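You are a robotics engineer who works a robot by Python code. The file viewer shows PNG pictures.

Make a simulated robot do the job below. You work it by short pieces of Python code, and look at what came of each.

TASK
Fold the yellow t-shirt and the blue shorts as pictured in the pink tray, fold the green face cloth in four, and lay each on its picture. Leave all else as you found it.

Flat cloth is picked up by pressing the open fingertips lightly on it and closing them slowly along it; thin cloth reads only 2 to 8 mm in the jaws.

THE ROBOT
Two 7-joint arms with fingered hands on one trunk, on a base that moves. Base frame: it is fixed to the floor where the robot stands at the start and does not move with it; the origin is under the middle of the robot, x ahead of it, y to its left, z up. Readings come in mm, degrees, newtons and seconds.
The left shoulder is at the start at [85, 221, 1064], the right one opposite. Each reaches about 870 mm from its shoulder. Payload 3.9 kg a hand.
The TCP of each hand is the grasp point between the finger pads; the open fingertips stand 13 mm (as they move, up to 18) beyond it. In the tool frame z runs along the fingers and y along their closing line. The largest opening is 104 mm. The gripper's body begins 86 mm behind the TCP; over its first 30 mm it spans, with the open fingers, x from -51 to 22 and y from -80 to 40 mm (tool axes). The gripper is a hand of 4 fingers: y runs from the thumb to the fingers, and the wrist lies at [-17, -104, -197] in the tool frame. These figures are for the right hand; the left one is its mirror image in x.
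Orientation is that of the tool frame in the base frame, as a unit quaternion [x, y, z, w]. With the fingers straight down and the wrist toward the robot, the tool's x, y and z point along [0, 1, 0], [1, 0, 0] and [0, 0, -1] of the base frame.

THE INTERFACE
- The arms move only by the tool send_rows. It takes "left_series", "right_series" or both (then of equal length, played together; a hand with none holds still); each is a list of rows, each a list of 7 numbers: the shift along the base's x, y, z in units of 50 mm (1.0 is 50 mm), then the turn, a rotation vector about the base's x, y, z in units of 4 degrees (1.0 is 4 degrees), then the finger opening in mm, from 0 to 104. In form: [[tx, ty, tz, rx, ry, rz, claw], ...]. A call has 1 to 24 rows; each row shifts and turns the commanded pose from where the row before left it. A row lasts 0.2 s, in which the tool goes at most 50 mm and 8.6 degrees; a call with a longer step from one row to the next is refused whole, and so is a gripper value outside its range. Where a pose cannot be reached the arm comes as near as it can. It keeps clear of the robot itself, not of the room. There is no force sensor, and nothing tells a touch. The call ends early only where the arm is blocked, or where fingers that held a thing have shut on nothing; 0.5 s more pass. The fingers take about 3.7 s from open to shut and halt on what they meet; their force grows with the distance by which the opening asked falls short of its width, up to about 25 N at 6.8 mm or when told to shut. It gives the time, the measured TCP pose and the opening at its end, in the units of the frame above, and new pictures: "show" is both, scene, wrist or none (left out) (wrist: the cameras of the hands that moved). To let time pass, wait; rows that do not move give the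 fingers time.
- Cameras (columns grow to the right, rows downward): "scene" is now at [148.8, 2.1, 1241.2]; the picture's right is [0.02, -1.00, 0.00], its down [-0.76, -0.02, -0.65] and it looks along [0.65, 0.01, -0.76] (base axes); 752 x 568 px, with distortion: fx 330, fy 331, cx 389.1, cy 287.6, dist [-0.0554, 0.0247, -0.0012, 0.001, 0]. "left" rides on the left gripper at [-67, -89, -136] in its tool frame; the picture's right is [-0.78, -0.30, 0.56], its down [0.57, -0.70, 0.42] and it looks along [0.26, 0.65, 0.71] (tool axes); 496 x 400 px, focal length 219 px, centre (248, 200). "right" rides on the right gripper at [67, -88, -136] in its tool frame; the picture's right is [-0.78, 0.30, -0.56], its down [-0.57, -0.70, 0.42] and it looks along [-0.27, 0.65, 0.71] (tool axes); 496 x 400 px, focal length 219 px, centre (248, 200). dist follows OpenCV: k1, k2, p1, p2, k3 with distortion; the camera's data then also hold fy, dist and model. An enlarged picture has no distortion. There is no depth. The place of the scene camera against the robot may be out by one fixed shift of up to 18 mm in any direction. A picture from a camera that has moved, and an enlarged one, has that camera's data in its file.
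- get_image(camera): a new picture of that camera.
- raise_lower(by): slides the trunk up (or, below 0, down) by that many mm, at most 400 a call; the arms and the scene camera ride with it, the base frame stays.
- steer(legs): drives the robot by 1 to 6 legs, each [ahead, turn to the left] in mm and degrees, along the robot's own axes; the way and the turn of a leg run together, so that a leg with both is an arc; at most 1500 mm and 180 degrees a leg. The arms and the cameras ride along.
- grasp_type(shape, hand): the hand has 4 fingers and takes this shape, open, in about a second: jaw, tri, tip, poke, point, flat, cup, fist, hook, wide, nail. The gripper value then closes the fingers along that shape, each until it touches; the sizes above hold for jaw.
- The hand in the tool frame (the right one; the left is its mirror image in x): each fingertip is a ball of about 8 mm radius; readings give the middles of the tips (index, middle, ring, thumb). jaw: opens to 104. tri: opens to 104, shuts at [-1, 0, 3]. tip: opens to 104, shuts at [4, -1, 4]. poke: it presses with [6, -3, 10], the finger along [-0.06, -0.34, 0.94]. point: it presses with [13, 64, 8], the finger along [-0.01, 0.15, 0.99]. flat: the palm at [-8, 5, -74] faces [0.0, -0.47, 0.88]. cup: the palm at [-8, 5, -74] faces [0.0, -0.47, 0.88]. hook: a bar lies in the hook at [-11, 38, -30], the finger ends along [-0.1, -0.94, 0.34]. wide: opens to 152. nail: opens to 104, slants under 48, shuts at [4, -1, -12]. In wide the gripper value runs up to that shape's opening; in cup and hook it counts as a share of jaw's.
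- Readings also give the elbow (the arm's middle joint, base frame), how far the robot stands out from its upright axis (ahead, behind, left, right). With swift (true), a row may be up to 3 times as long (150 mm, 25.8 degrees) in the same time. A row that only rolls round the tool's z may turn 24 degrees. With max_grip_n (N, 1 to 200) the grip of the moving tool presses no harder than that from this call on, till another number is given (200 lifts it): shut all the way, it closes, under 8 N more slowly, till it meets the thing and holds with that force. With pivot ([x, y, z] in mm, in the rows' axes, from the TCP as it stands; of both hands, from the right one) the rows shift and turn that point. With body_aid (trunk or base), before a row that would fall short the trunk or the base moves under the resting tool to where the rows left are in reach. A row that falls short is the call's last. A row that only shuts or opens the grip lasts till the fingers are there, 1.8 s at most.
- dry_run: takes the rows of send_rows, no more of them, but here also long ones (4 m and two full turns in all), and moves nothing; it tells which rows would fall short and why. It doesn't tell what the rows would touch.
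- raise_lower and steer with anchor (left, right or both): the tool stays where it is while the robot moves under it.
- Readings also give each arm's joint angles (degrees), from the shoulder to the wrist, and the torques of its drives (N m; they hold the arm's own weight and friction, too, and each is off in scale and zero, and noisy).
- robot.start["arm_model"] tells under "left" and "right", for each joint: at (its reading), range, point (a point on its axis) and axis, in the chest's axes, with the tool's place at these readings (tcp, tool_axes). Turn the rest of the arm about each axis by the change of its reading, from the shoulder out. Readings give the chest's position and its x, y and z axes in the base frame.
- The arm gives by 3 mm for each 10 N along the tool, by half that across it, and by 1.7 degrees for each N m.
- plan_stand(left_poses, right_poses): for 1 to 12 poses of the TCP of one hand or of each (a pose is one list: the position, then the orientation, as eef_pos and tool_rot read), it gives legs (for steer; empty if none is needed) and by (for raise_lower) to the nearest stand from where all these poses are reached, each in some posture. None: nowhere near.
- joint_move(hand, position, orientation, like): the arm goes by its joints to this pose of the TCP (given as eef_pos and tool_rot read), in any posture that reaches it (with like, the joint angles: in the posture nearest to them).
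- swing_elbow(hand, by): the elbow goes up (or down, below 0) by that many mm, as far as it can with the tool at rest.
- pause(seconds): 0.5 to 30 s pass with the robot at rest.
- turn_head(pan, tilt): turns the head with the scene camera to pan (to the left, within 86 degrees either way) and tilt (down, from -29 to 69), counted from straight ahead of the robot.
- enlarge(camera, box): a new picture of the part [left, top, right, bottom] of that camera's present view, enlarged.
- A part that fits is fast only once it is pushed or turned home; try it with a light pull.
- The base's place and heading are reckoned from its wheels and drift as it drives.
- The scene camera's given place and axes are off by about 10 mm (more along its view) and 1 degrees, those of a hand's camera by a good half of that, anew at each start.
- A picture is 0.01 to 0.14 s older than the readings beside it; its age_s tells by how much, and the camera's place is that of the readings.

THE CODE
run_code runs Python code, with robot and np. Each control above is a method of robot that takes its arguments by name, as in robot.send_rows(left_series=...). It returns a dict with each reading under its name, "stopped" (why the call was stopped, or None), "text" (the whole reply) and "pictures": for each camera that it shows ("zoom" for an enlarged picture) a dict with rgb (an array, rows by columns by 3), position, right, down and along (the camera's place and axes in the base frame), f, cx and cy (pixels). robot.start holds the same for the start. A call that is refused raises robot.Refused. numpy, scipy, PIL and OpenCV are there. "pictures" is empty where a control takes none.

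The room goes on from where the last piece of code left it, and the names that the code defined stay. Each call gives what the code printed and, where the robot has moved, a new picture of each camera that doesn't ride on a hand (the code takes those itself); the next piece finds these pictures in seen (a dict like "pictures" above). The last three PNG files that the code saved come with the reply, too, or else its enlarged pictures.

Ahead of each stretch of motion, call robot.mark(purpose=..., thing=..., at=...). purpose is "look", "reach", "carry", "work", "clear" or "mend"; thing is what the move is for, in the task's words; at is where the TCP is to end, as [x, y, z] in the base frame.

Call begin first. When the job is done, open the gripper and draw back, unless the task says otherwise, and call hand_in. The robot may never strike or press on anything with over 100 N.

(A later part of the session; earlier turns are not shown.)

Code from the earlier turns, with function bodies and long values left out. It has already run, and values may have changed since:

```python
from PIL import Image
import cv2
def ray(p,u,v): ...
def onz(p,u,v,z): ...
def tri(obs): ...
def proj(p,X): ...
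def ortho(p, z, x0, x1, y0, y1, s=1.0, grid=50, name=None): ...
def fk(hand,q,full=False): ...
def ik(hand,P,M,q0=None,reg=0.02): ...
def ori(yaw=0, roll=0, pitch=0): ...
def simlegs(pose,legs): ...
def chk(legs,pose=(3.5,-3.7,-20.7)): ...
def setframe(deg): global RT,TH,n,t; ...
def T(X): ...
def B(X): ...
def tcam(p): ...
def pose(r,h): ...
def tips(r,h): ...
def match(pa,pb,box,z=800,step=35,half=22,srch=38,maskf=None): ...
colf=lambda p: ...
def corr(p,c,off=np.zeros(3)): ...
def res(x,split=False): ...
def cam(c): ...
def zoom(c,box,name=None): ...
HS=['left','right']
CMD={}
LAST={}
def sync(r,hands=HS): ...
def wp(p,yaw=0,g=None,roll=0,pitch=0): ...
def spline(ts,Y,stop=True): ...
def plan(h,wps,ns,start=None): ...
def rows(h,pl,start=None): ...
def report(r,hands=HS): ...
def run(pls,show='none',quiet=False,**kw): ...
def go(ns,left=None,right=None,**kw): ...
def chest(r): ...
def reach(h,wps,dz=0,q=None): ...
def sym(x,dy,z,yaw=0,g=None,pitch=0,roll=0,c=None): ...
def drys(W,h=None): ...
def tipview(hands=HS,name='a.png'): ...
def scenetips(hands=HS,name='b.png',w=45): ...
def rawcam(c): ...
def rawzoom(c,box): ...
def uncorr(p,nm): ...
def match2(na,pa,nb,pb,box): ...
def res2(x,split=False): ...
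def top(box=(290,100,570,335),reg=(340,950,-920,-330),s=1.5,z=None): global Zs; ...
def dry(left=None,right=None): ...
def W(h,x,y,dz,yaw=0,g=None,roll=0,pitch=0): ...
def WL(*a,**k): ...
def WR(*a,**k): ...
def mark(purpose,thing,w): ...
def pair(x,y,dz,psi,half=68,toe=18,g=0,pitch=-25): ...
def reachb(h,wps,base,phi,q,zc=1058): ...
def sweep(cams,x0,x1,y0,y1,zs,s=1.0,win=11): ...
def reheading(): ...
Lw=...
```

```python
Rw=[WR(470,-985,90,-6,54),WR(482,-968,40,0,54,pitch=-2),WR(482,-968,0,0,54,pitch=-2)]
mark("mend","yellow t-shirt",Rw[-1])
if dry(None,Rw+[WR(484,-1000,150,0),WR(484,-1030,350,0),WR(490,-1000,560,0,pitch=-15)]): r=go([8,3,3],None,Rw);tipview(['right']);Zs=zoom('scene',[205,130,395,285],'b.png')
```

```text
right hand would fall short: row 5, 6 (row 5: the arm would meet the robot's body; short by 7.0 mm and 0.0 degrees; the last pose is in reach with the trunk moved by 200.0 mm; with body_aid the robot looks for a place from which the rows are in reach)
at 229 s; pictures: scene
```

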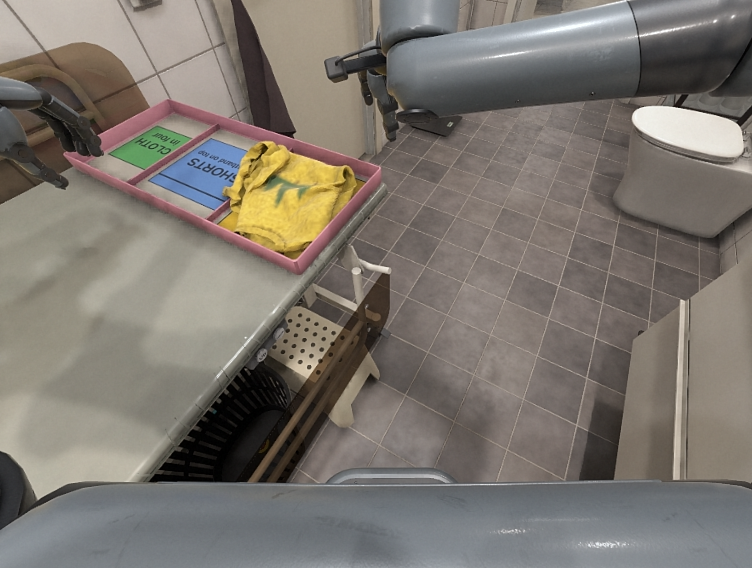

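```python
r=go([9],None,[WR(482,-968,70,0,54,pitch=-2)],quiet=True)
r=robot.steer(legs=[[0,62]],anchor='right');LAST['r']=r;print(r['stopped'],r['robot x, y, heading']);sync(r);reheading();report(r)
tipview(['right']);top(box=(520,150,752,345),reg=(320,760,-1270,-880),s=1.8,z=810);
```

```text
None [184.6, -567.5, 19.5]
left P [ 516.3 -118.5  985.8] err [0. 0. 0.] rot [0. 0. 0.] gap 48.9 tipz [985.4 985.1 987.8 979.1]
   tips [[-10.0, 33.1, 3.7], [11.1, 32.5, 4.0], [31.1, 33.4, 1.4], [0.0, -32.9, 3.4]] q [68.1, 121.0, -66.4, 116.6, 108.0, -43.1, 6.2] tq [8.15, 7.44, 6.88, -3.1, -1.22, 0.74, -0.03] elbow [  44. -108. 1181.]
right P [ 488.9 -962.   880.8] err [0. 0. 0.] rot [0. 0. 0.] gap 54.7 tipz [878.  878.  880.3 876.5]
   tips [[9.3, 34.9, 4.0], [-10.9, 34.9, 4.0], [-32.9, 35.3, 1.6], [-0.1, -35.9, 3.0]] q [88.3, 125.5, -104.0, 140.6, 63.8, -39.4, 47.7] tq [5.58, 2.33, 7.42, -1.58, -1.07, 0.34, 0.16] elbow [   51. -1084.  1156.]
at 241 s; pictures: scene, a.png, b.png, o.png
```

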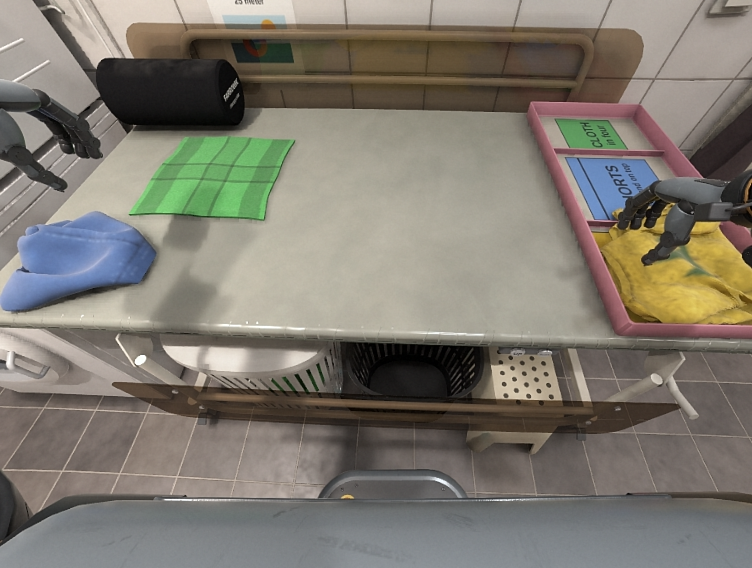

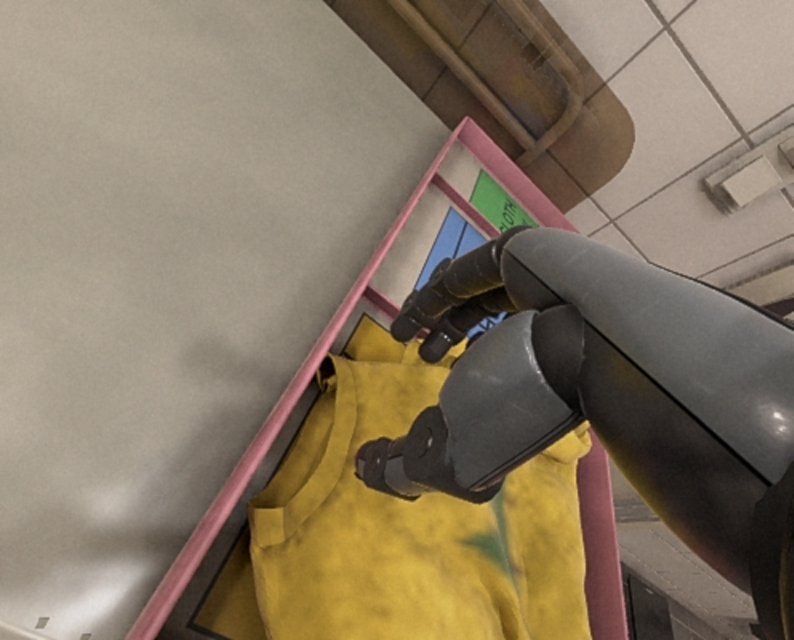

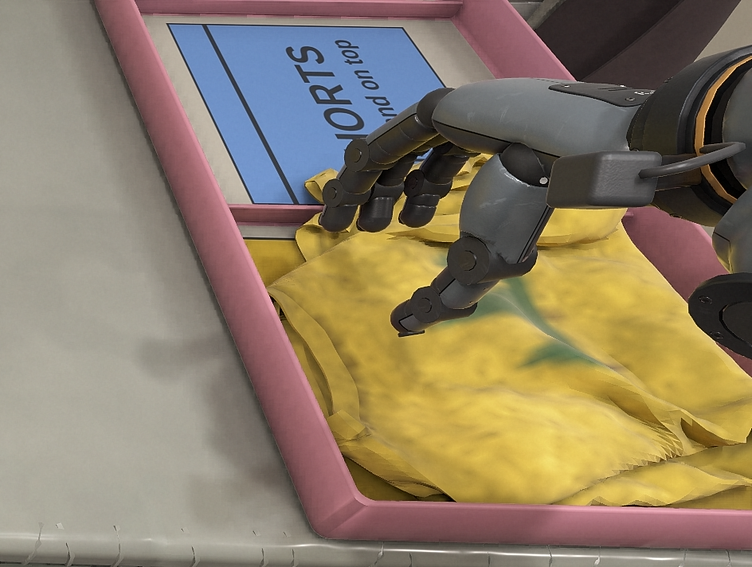

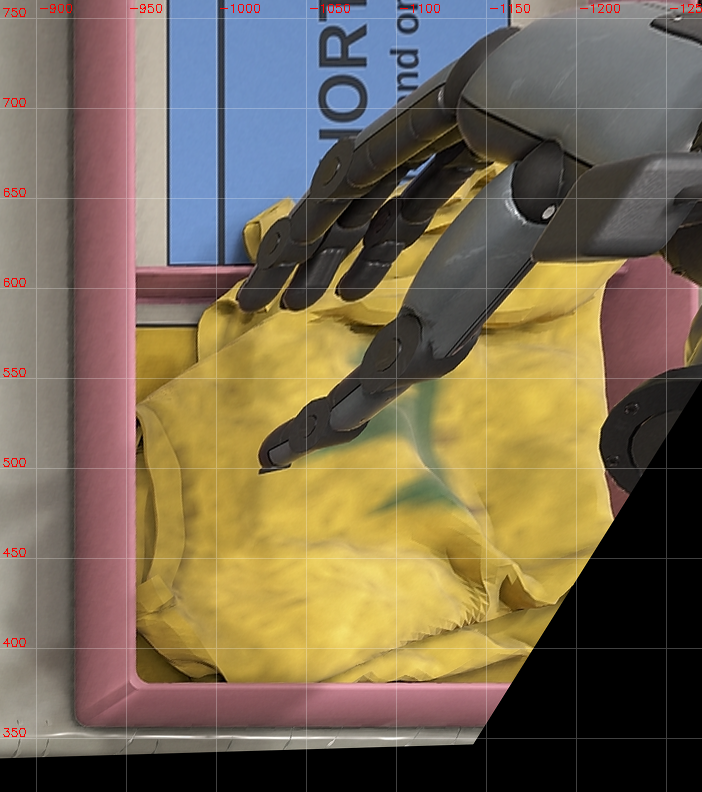

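```python
p=cam('scene');Image.fromarray(cv2.resize(p['rgb'],None,fx=1.6,fy=1.6,interpolation=cv2.INTER_CUBIC)).save('s.png')
tipview(('right',))
Zs=zoom('scene',(500,130,752,330),'b.png')
```

```text
at 241 s; pictures: s.png, a.png, b.png
```

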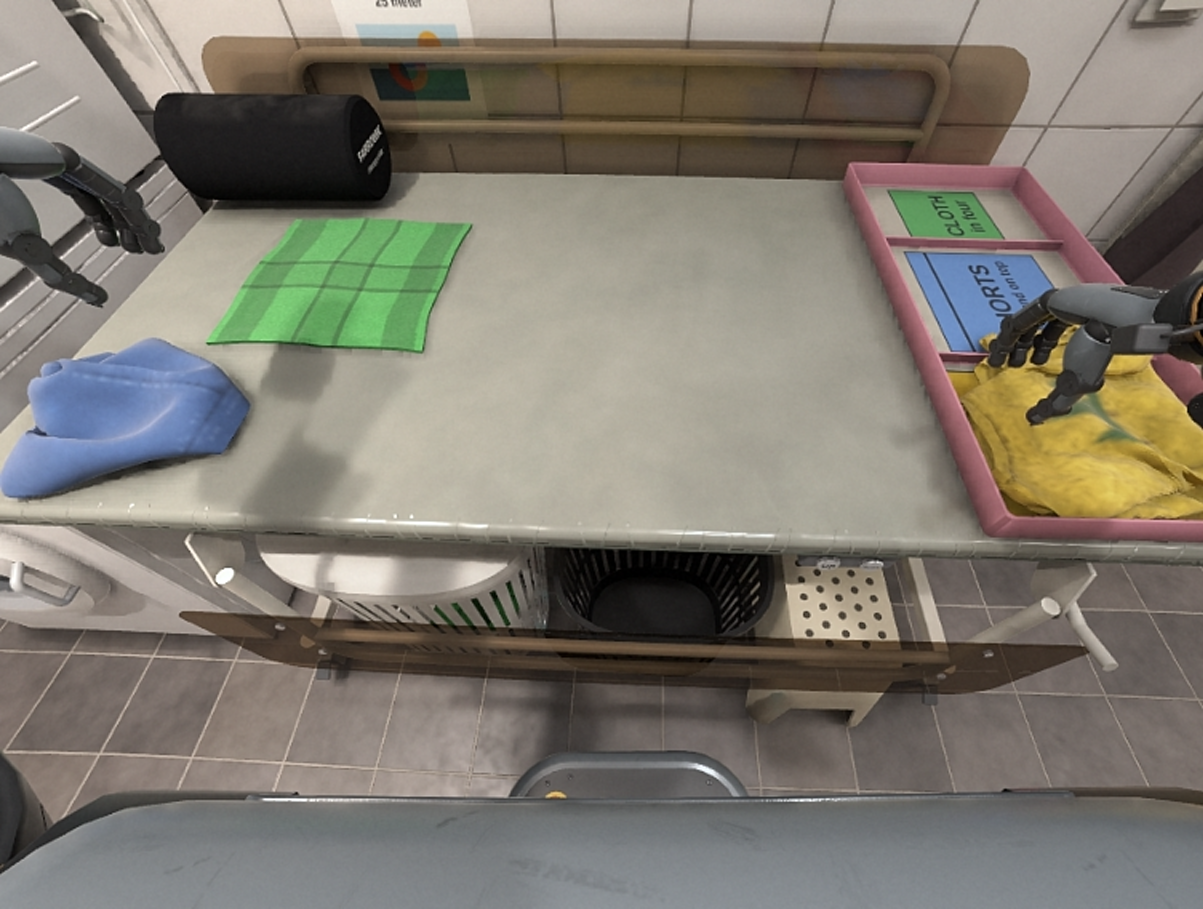

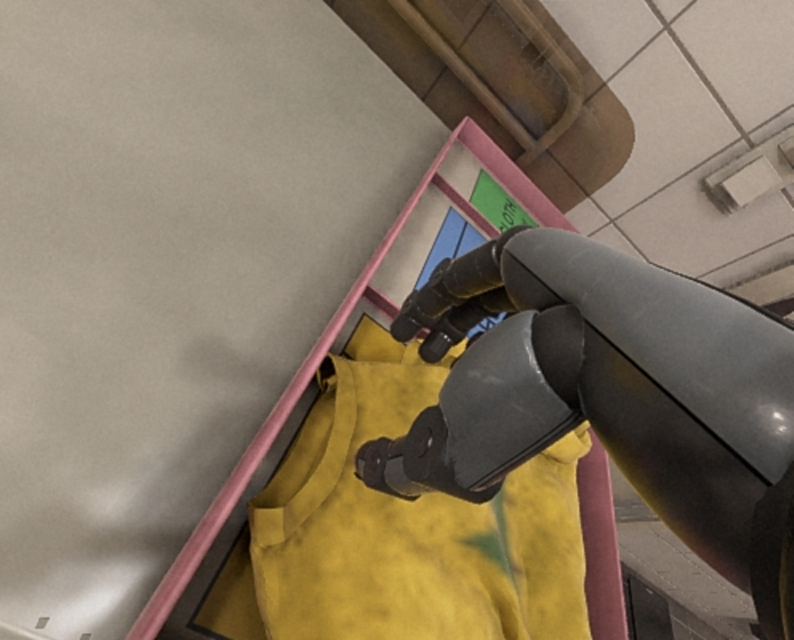

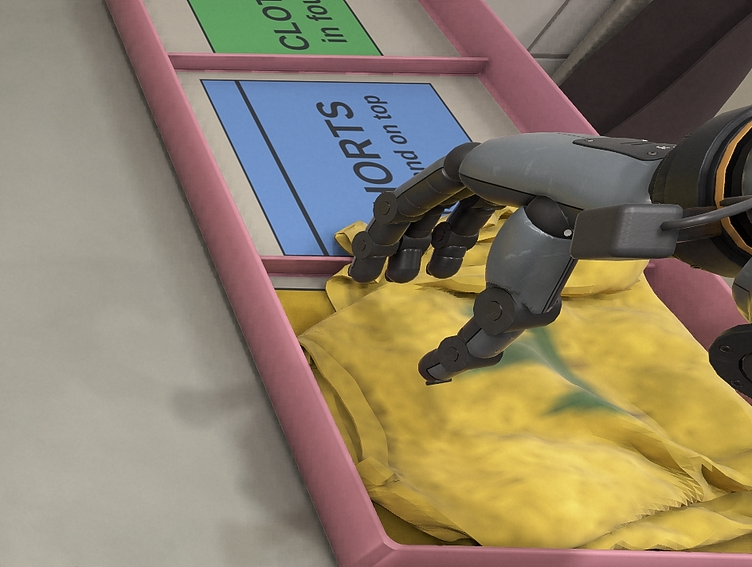

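```python
pw=zoom('right',(130,170,330,400),'a.png')
im1=ortho(pw,812,360,640,-1100,-880,s=3,grid=20)
im2=ortho(Zs,812,360,640,-1100,-880,s=3,grid=20)
Image.fromarray(np.hstack([im1,im2])).save('o.png')
print(pw['position'],Zs['position'])
r=LAST['r'];report(r)
```

```text
[ 390.64 -895.02 1019.32] [ 121.57 -579.27 1260.15]
left P [ 516.3 -118.5  985.8] err [0. 0. 0.] rot [0. 0. 0.] gap 48.9 tipz [985.4 985.1 987.8 979.1]
   tips [[-10.0, 33.1, 3.7], [11.1, 32.5, 4.0], [31.1, 33.4, 1.4], [0.0, -32.9, 3.4]] q [68.1, 121.0, -66.4, 116.6, 108.0, -43.1, 6.2] tq [8.15, 7.44, 6.88, -3.1, -1.22, 0.74, -0.03] elbow [  44. -108. 1181.]
right P [ 488.9 -962.   880.8] err [0. 0. 0.] rot [0. 0. 0.] gap 54.7 tipz [878.  878.  880.3 876.5]
   tips [[9.3, 34.9, 4.0], [-10.9, 34.9, 4.0], [-32.9, 35.3, 1.6], [-0.1, -35.9, 3.0]] q [88.3, 125.5, -104.0, 140.6, 63.8, -39.4, 47.7] tq [5.58, 2.33, 7.42, -1.58, -1.07, 0.34, 0.16] elbow [   51. -1084.  1156.]
at 241 s; pictures: a.png, o.png
```

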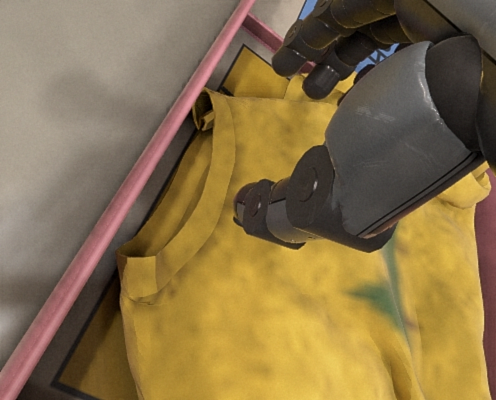

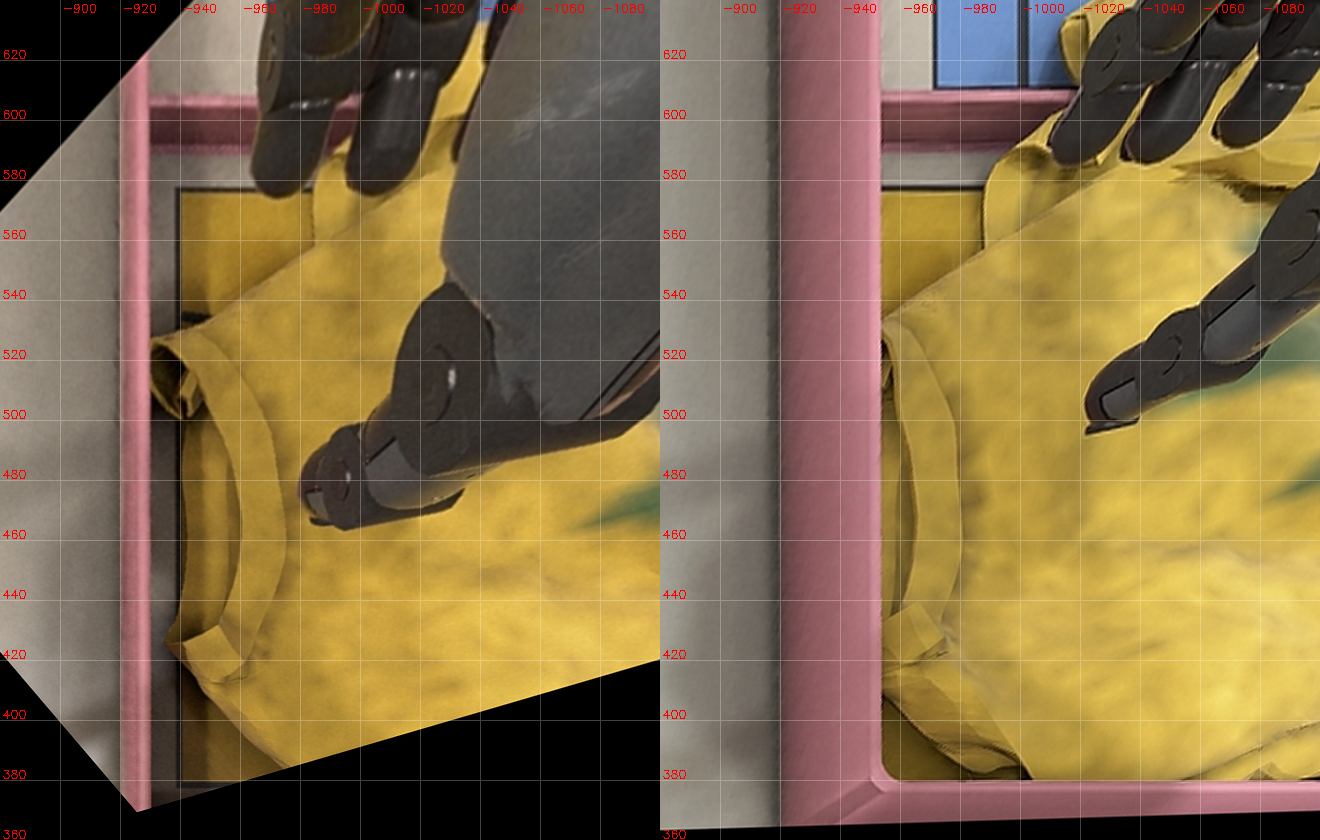

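```python
seq=[WR(478,-972,0,0,54,pitch=-2),WR(490,-1010,200,0,0,pitch=-15),WR(490,-1000,420,10,0,pitch=-40),WR(470,-900,575,40,0,pitch=-55),WR(375,-613,545,88,0,pitch=-55),WR(375,-613,490,90,0,pitch=-50),WR(600,-613,270,85,0,pitch=-25),WR(760,-613,110,70,0,pitch=-15,roll=-10),WR(845,-613,20,55,0,pitch=-20,roll=-18)]
reach('right',seq)
dry(None,seq[:4]);
```

```text
right [ 481. -974.  811.] q [  84.  122. -116.  137.   41.  -30.   63.] err 0 0.0 elbow [   67. -1088.  1153.]
right [  493. -1012.  1011.] q [101. 138. -96. 139.  81. -44.  31.] err 0 0.0 elbow [   -7. -1072.  1133.]
right [  493. -1002.  1231.] q [121. 138. -83. 128. 102. -46.  15.] err 0 0.0 elbow [    6. -1080.  1110.]
right [ 473. -902. 1386.] q [137. 120. -82. 106. 138. -49. -10.] err 0 0.0 elbow [   79. -1089.  1154.]
right [ 378. -615. 1356.] q [ 82.  87. -21. 113. 162. -42. -21.] err 0 0.0 elbow [  225. -1058.  1167.]
right [ 378. -615. 1301.] q [ 74.  87. -16. 117. 162. -45. -24.] err 0 0.0 elbow [  224. -1065.  1149.]
right [ 603. -615. 1081.] q [ 79.  62. -46.  91. 131. -62. -37.] err 0 0.0 elbow [ 331. -989. 1109.]
right [ 763. -615.  921.] q [ 80.  42. -62.  64. 110. -49. -44.] err 0 0.0 elbow [ 380. -903. 1072.]
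right [ 848. -615.  831.] q [ 78.  25. -64.  38. 103. -31. -50.] err 0 0.0 elbow [ 391. -825. 1029.]
every row is in reach
at 241 s; pictures: scene
```

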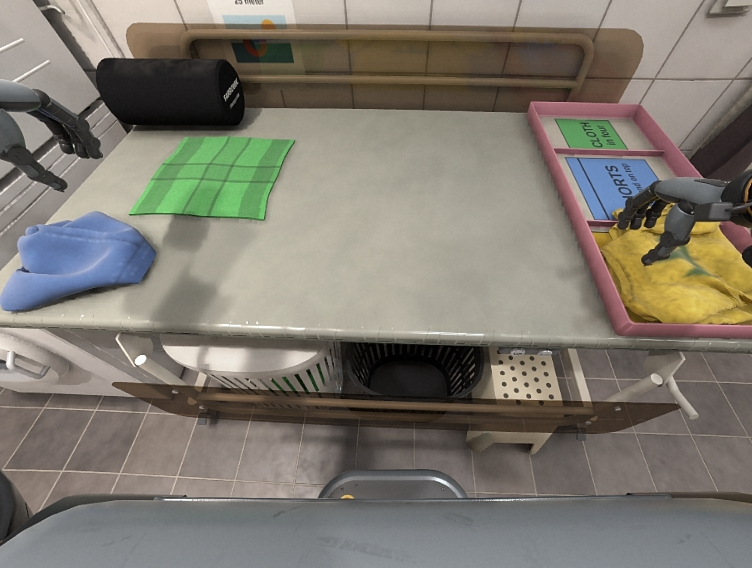

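```python
w=WR(476,-970,1.5,0,54,pitch=-2)
mark('mend','yellow t-shirt: take it by the collar to refold it',w)
r=go([3,3],None,[WR(478,-969,22,0,54,pitch=-2),w])
tipview(('right',))
```

```text
right P [ 478.9 -972.2  817. ] err [0.3 0.2 4.5] rot [-0.  -0.1  0.4] gap 54.6 tipz [814.3 814.3 816.7 812.6]
   tips [[9.3, 34.9, 4.0], [-10.9, 34.9, 4.0], [-32.9, 35.3, 1.6], [-0.9, -35.5, 3.1]] q [81.0, 122.3, -112.4, 138.0, 42.8, -30.0, 61.9] tq [2.75, 1.96, 3.75, 0.45, 0.09, 0.04, 0.08] elbow [   64. -1086.  1156.]
at 243 s; pictures: scene, a.png
```

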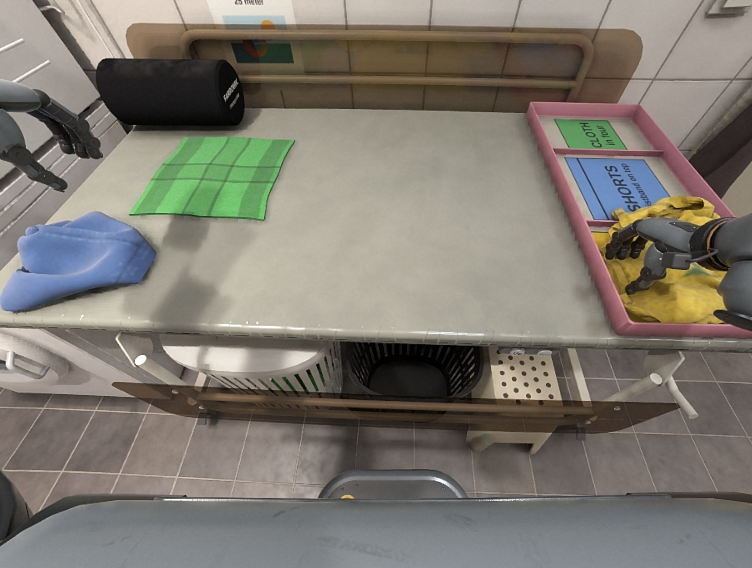

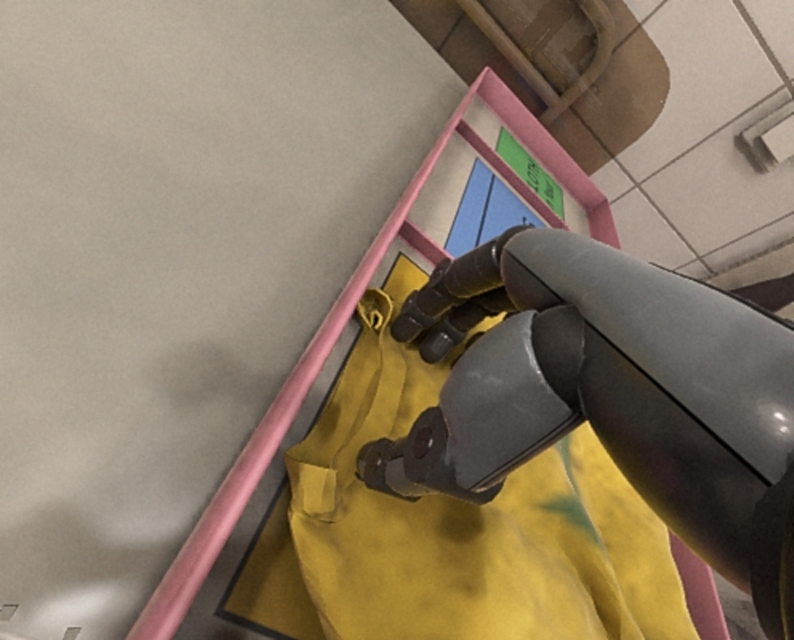

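```python
r=go([12,3],None,[WR(476,-970,3.5,0,0,pitch=-2),WR(476,-970,3.5,0,0,pitch=-2)])
w=WR(482,-995,130,0,0,pitch=-10)
mark('mend','yellow t-shirt: lift it out of the tray',w)
r=go([2,4],None,[WR(477,-973,25,0,0,pitch=-3),w])
tipview(('right',));Zs=zoom('scene',(500,100,752,340),'b.png')
```

```text
right P [ 478.6 -972.3  816.4] err [0.  0.1 1.9] rot [-0.3 -0.3  0.1] gap 12.2 tipz [813.5 814.1 815.1 816.3]
   tips [[8.3, 11.8, 3.3], [-10.3, 13.9, 2.9], [-30.0, 9.9, 1.8], [1.5, -4.6, -0.1]] q [80.9, 122.4, -112.6, 138.1, 41.6, -30.1, 62.7] tq [3.58, 3.33, 4.49, -0.02, -0.19, -0.21, 0.12] elbow [   64. -1086.  1156.]
right P [ 484.5 -997.9  941.5] err [-0.1 -0.5  0.5] rot [-0.  -0.  -0.1] gap 12.0 tipz [940.8 941.1 941.5 940.8]
   tips [[8.3, 13.4, 3.1], [-10.3, 13.9, 2.9], [-30.0, 9.9, 1.8], [1.5, -4.6, -0.1]] q [88.7, 135.7, -97.2, 141.7, 71.2, -36.7, 39.7] tq [4.57, 1.87, 7.84, -2.69, -1.04, 0.47, 0.12] elbow [    1. -1070.  1155.]
at 251 s; pictures: scene, a.png, b.png
```

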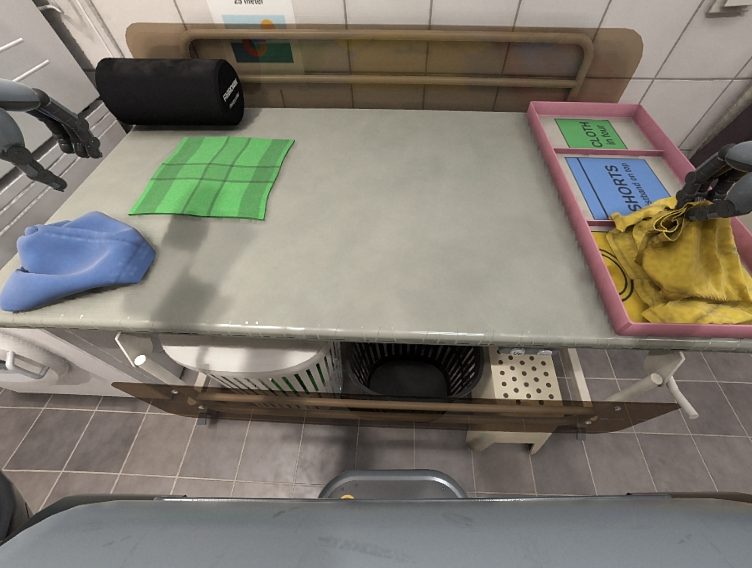

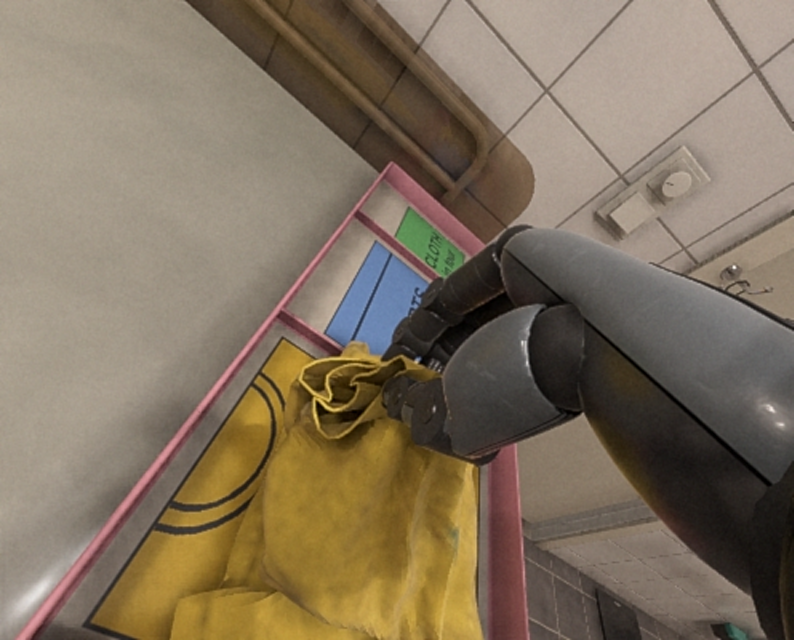

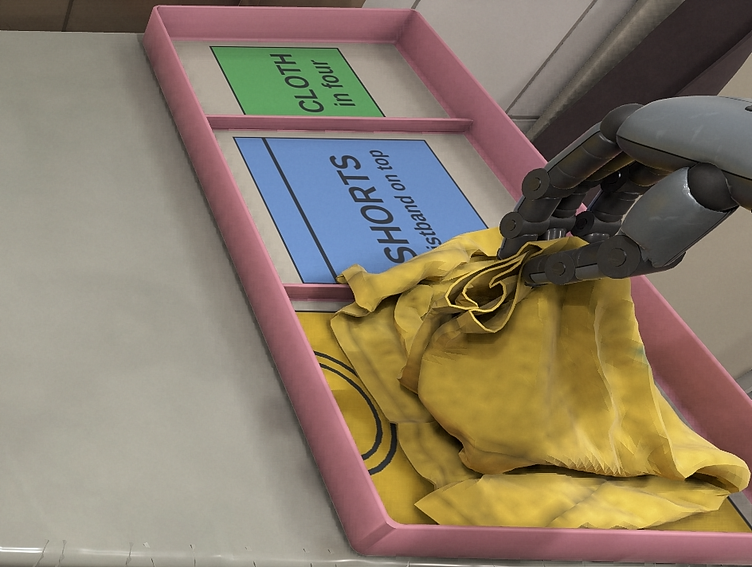

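```python
print(CMD['right'][0],CMD['right'][2])
seq=[WR(490,-1010,330,5,0,pitch=-28),WR(485,-985,540,25,0,pitch=-50),WR(470,-860,585,50,0,pitch=-55),WR(430,-650,575,88,0,pitch=-55)]
if dry(None,seq):
    mark('mend','yellow t-shirt: carry it hanging to the free table',seq[-1])
    r=go([7,8,7,11],None,seq)
    tipview(HS)
```

```text
[ 484.59 -997.41  941.  ] 0.0
every row is in reach
right P [ 433.1 -652.5 1385.7] err [ 0.5 -0.1 -0.3] rot [ 0.   0.  -0.1] gap 5.9 tipz [1393.6 1393.  1390.4 1383.1]
   tips [[7.8, 12.3, 3.8], [-11.0, 11.7, 4.0], [-29.9, 5.4, -0.4], [2.8, -3.2, -0.1]] q [75.5, 62.3, -2.0, 101.2, 132.6, -61.2, -6.8] tq [11.62, 6.51, 5.06, -1.47, -0.24, 1.08, 0.16] elbow [  316. -1006.  1112.]
at 261 s; pictures: scene, a.png
```

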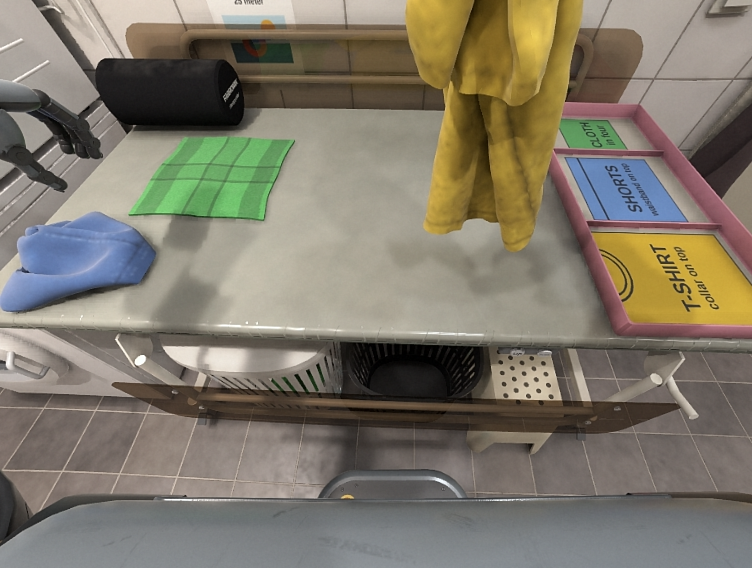

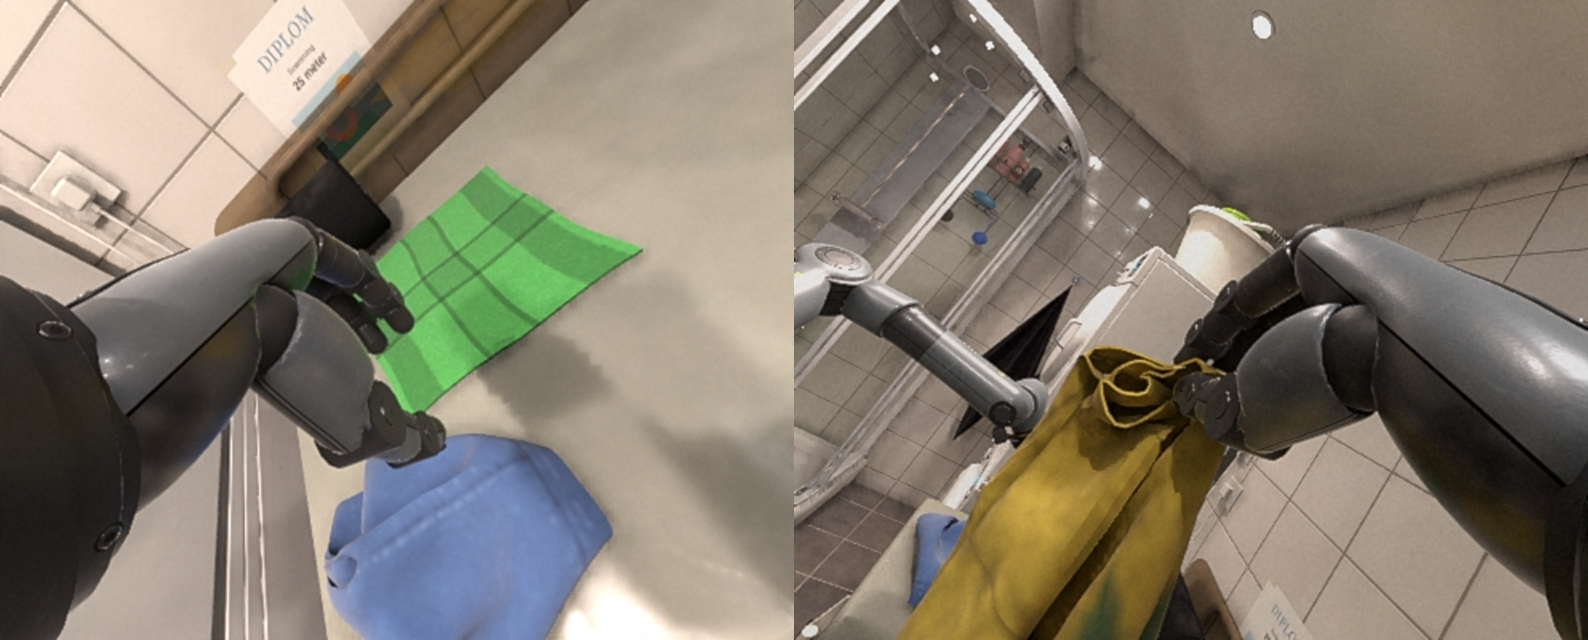

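```python
p=cam('scene')
def onn(p,u,v,n):
    o,d=ray(p,u,v);return o+d*(n-o[0])/d[0]
for uv in [(430,233),(475,220),(515,251),(440,88),(520,105),(410,55)]:
    print(uv,[onn(p,*uv,n).round() for n in (370,400,430,460)])
Zs=zoom('scene',(330,0,680,280),'b.png')
pl=zoom('left',(300,200,496,400),'c.png')
```

```text
(430, 233) [array([ 370., -616., 1008.]), array([ 400., -620.,  978.]), array([ 430., -624.,  947.]), array([ 460., -629.,  917.])]
(475, 220) [array([ 370., -659., 1028.]), array([ 400., -669., 1000.]), array([ 430., -678.,  972.]), array([ 460., -688.,  944.])]
(515, 251) [array([ 370., -713.,  983.]), array([ 400., -730.,  949.]), array([ 430., -746.,  916.]), array([ 460., -762.,  882.])]
(440, 88) [array([ 370., -608., 1153.]), array([ 400., -612., 1140.]), array([ 430., -615., 1127.]), array([ 460., -619., 1114.])]
(520, 105) [array([ 370., -668., 1142.]), array([ 400., -679., 1128.]), array([ 430., -690., 1114.]), array([ 460., -700., 1100.])]
(410, 55) [array([ 370., -586., 1173.]), array([ 400., -587., 1163.]), array([ 430., -588., 1152.]), array([ 460., -588., 1142.])]
at 265 s; pictures: b.png, c.png
```

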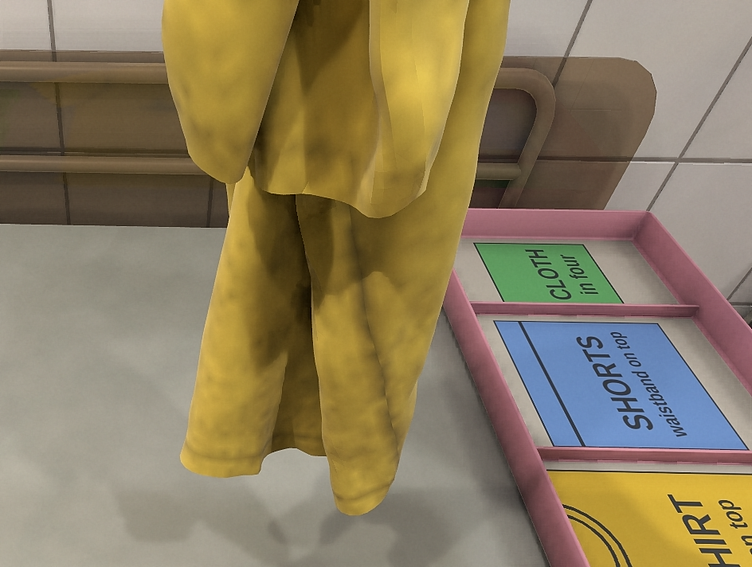

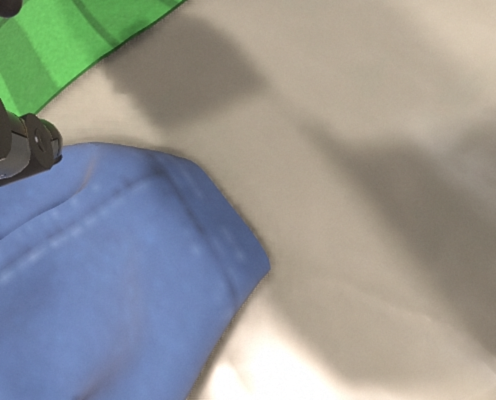

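```python
seq=[WR(352,-595,490,90,0,pitch=-55),WR(360,-595,420,90,0,pitch=-50),WR(480,-597,330,90,0,pitch=-35),WR(620,-600,205,88,0,pitch=-20),WR(750,-603,95,80,0,pitch=-8,roll=-8),WR(822,-605,28,72,0,pitch=-8,roll=-16)]
reach('right',seq)
if dry(None,seq):
    mark('mend','yellow t-shirt: lay it out face down',seq[-1])
    r=go([6,4,6,7,7,5],None,seq)
    top();tipview(('right',))
```

```text
right [ 355. -597. 1301.] q [ 59.  66.   3. 128. 131. -45.  -0.] err 0 0.0 elbow [  287. -1036.  1066.]
right [ 363. -597. 1231.] q [ 50.  66.   4. 133. 131. -47.  -5.] err 0 0.0 elbow [  272. -1046.  1035.]
right [ 483. -599. 1141.] q [ 58.  58. -14. 115. 123. -64. -20.] err 0 0.0 elbow [  312. -1010.  1033.]
right [ 623. -602. 1016.] q [ 67.  46. -32.  86. 110. -74. -36.] err 0 0.0 elbow [ 359. -944. 1032.]
right [ 753. -605.  906.] q [ 77.  29. -45.  50.  96. -68. -53.] err 0 0.0 elbow [ 391. -849. 1045.]
right [ 825. -607.  839.] q [ 82.  14. -44.  21.  91. -53. -67.] err 6 2.1 elbow [ 391. -770. 1049.]
right hand would fall short: row 6 (row 6: the arm is stretched; short by 31.0 mm and 4.0 degrees; no clear posture reaches the last pose from here; it does with the base 100.0 mm ahead and 0.0 to the left; it does with the tool turned by [1.0, -30.0, -4.0] degrees about the base axes; with body_aid the robot looks for a place from which the rows are in reach)
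at 265 s; pictures: scene
```

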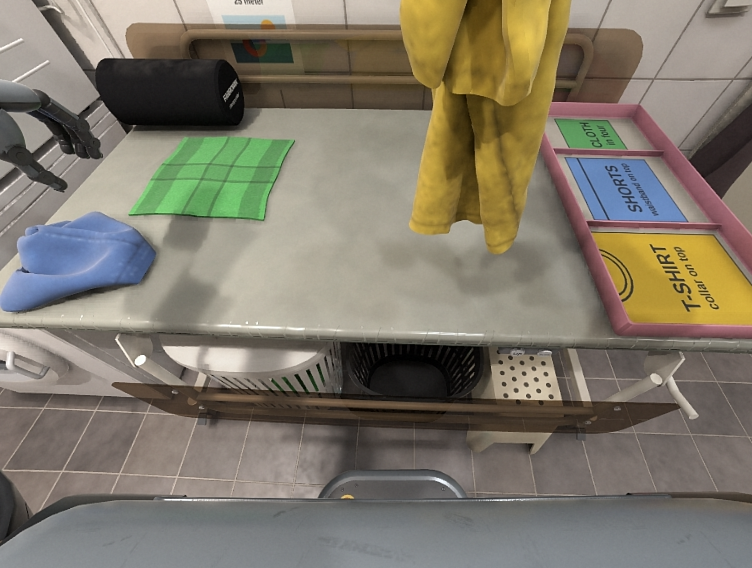

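```python
seq=[WR(352,-605,490,90,0,pitch=-55),WR(358,-605,422,90,0,pitch=-50),WR(480,-605,330,90,0,pitch=-35),WR(620,-605,205,85,0,pitch=-20),WR(750,-606,95,72,0,pitch=-12,roll=-10),WR(822,-607,28,60,0,pitch=-16,roll=-20)]
if dry(None,seq):
    mark('mend','yellow t-shirt: lay it out face down',seq[-1])
    r=go([7,5,6,7,7,5],None,seq)
    top();tipview(('right',))
```

```text
every row is in reach
right P [ 824.3 -610.   838.5] err [-0.3 -0.6 -0.5] rot [ 0.1 -0.  -0.2] gap 5.5 tipz [834.5 841.7 850.5 838.1]
   tips [[8.4, 10.7, 4.4], [-11.0, 11.7, 4.0], [-29.9, 5.4, -0.4], [-1.1, -2.5, 0.1]] q [69.6, 26.4, -50.4, 51.8, 79.4, -39.4, -41.1] tq [19.33, 7.73, 6.21, 4.65, -0.75, 0.78, 0.22] elbow [ 383. -849.  999.]
at 275 s; pictures: scene, b.png, o.png, a.png
```

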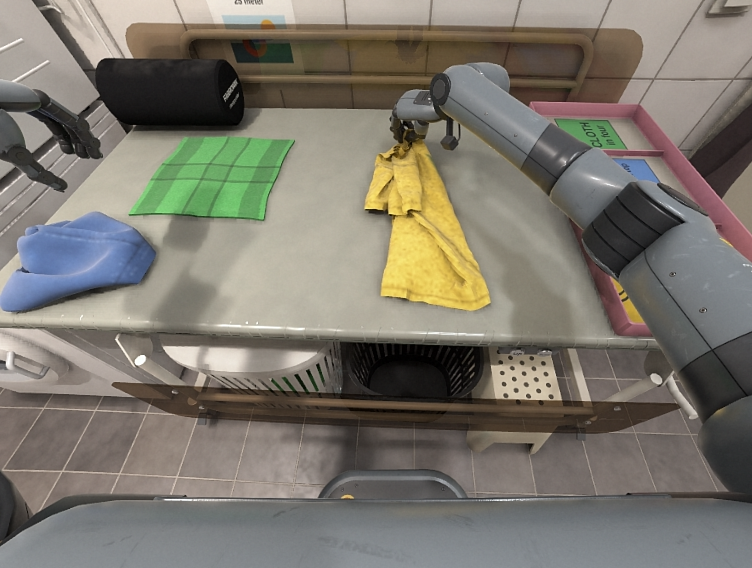

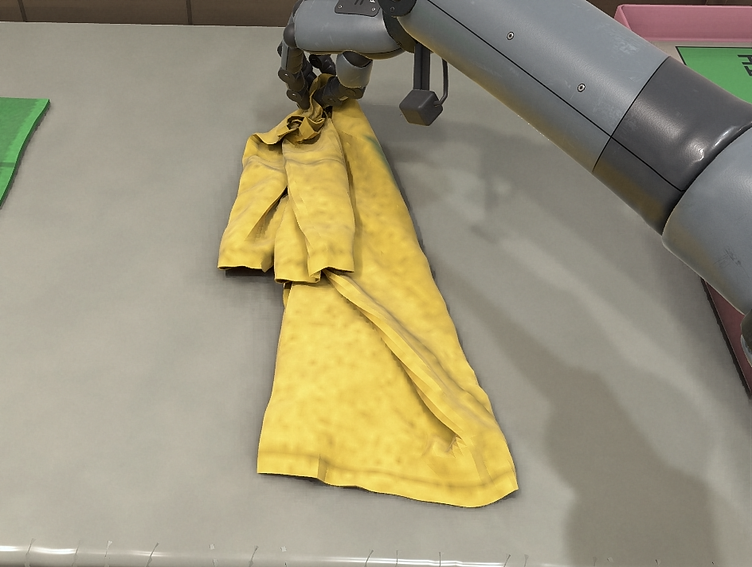

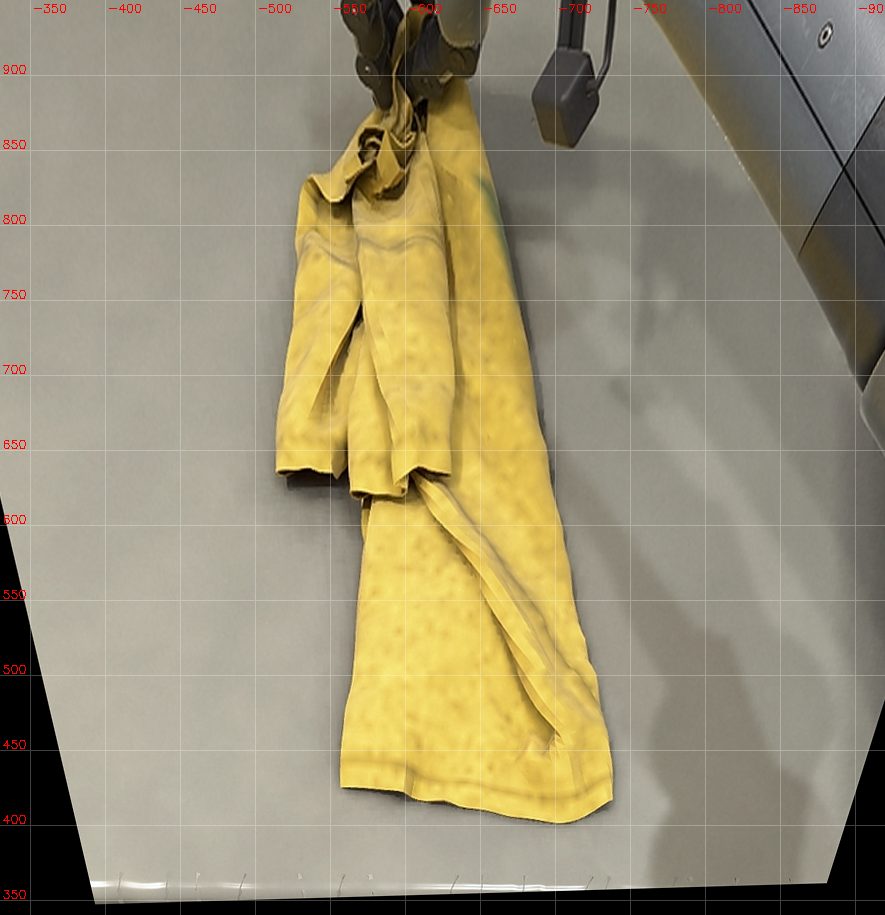

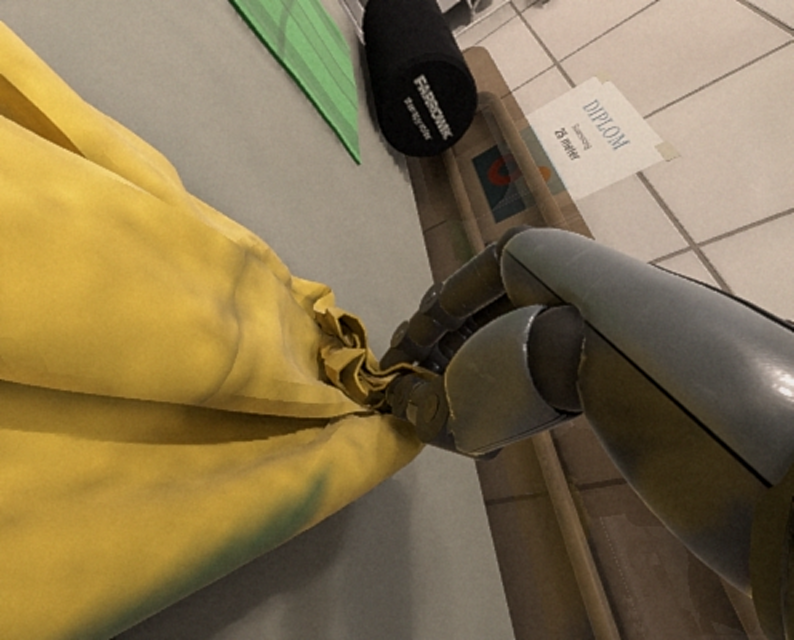

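```python
Za=zoom('scene',(345,125,475,235),'b.png')
Zb=zoom('scene',(365,200,505,320),'c.png')
pr=zoom('right',(0,0,290,400),'a.png')
```

```text
at 277 s; pictures: b.png, c.png, a.png
```

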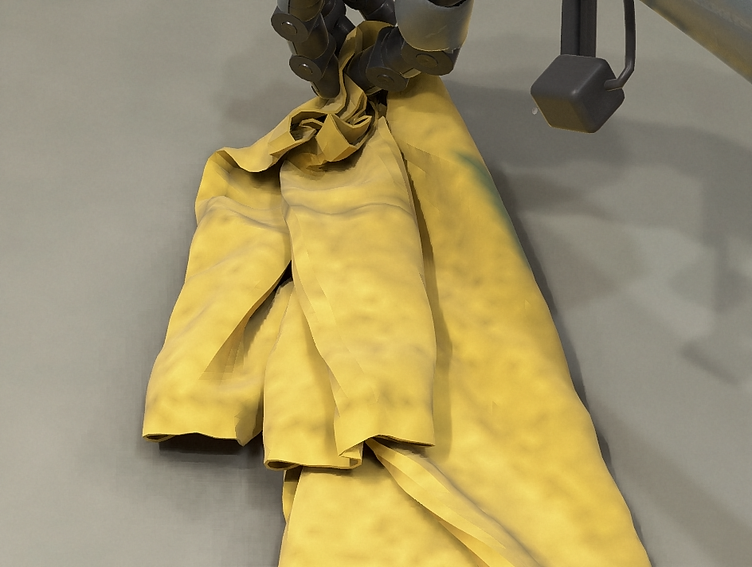

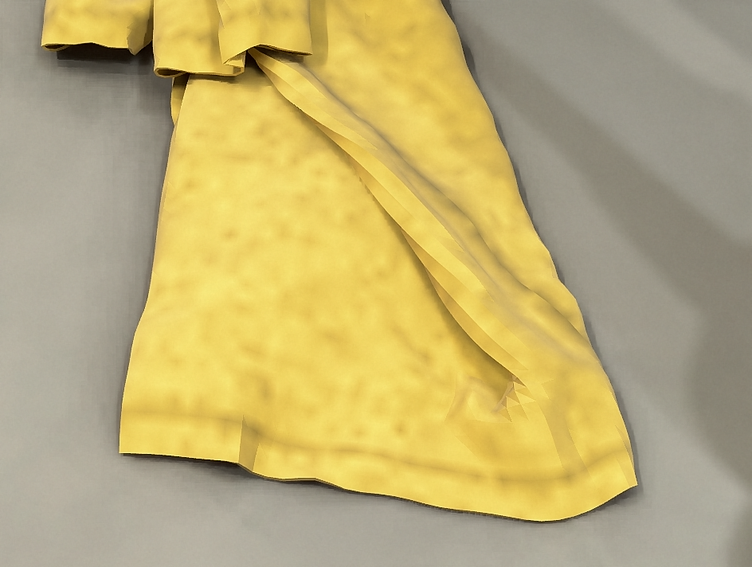

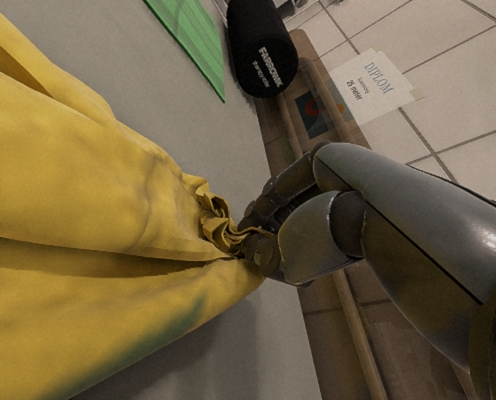

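```python
w=WL(590,-512,75,-20,58,pitch=-15)
if dry([w]):
    mark('mend','yellow t-shirt: left sleeve cuff',WL(605,-530,0))
    r=go([7,7],[WL(555,-330,150,-14,54,pitch=-10),w],None)
    tipview(('left',));Za=zoom('scene',(345,125,475,235),'b.png')
```

```text
every row is in reach
left P [ 596.8 -512.6  890.9] err [-0.2 -0.8 -0.1] rot [0.  0.  0.1] gap 57.0 tipz [896.4 896.3 900.8 878.9]
   tips [[-10.4, 36.0, 3.9], [11.2, 36.1, 4.1], [32.7, 37.6, -0.2], [0.0, -37.5, 2.4]] q [63.6, 66.7, -68.4, 125.1, 35.2, -55.0, 67.3] tq [13.99, 6.93, 7.01, 1.47, -1.7, 0.46, -0.11] elbow [ 272. -150. 1049.]
at 281 s; pictures: scene, a.png, b.png
```

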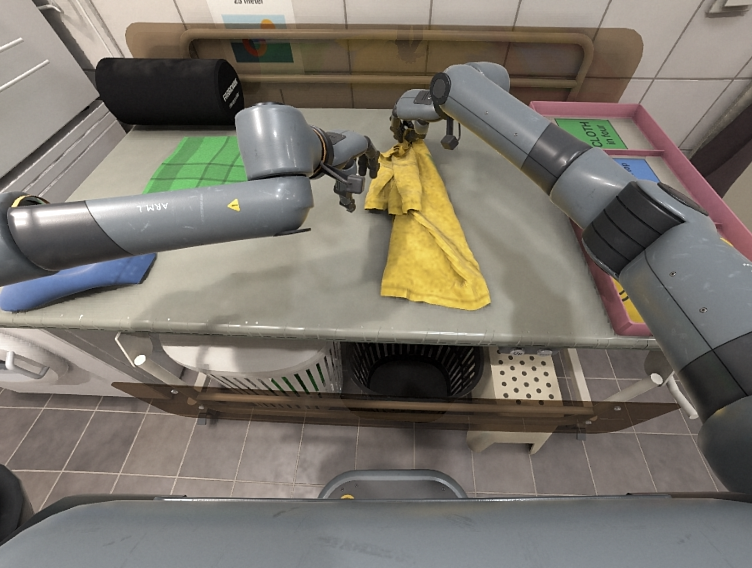

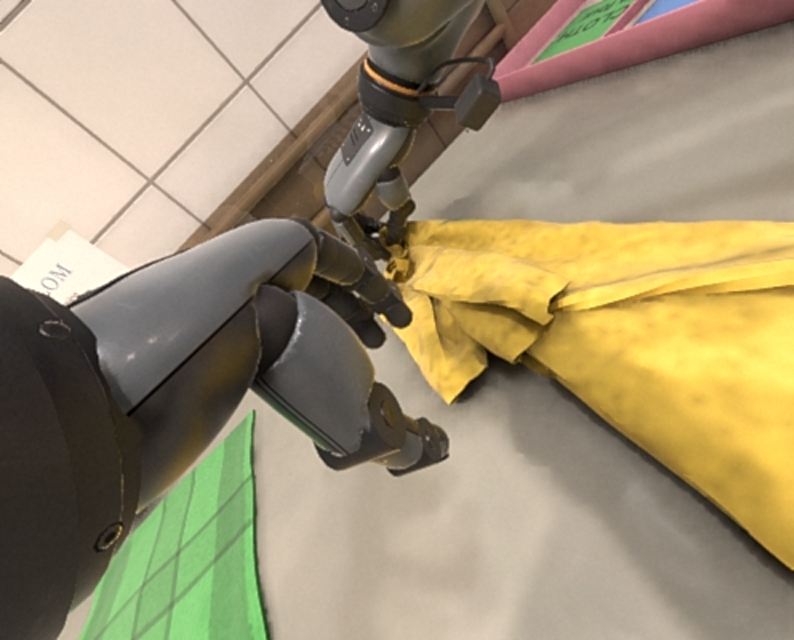

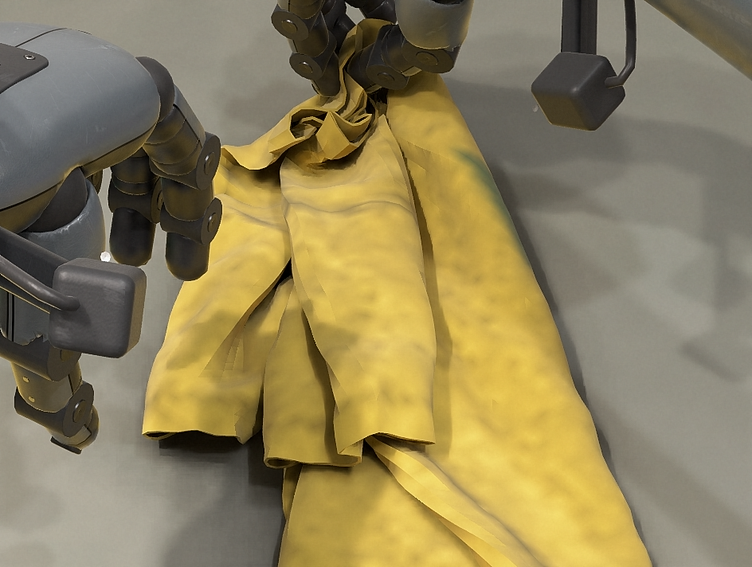

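```python
pl=zoom('left',(230,125,400,262),'a.png')
```

```text
at 284 s; pictures: a.png
```

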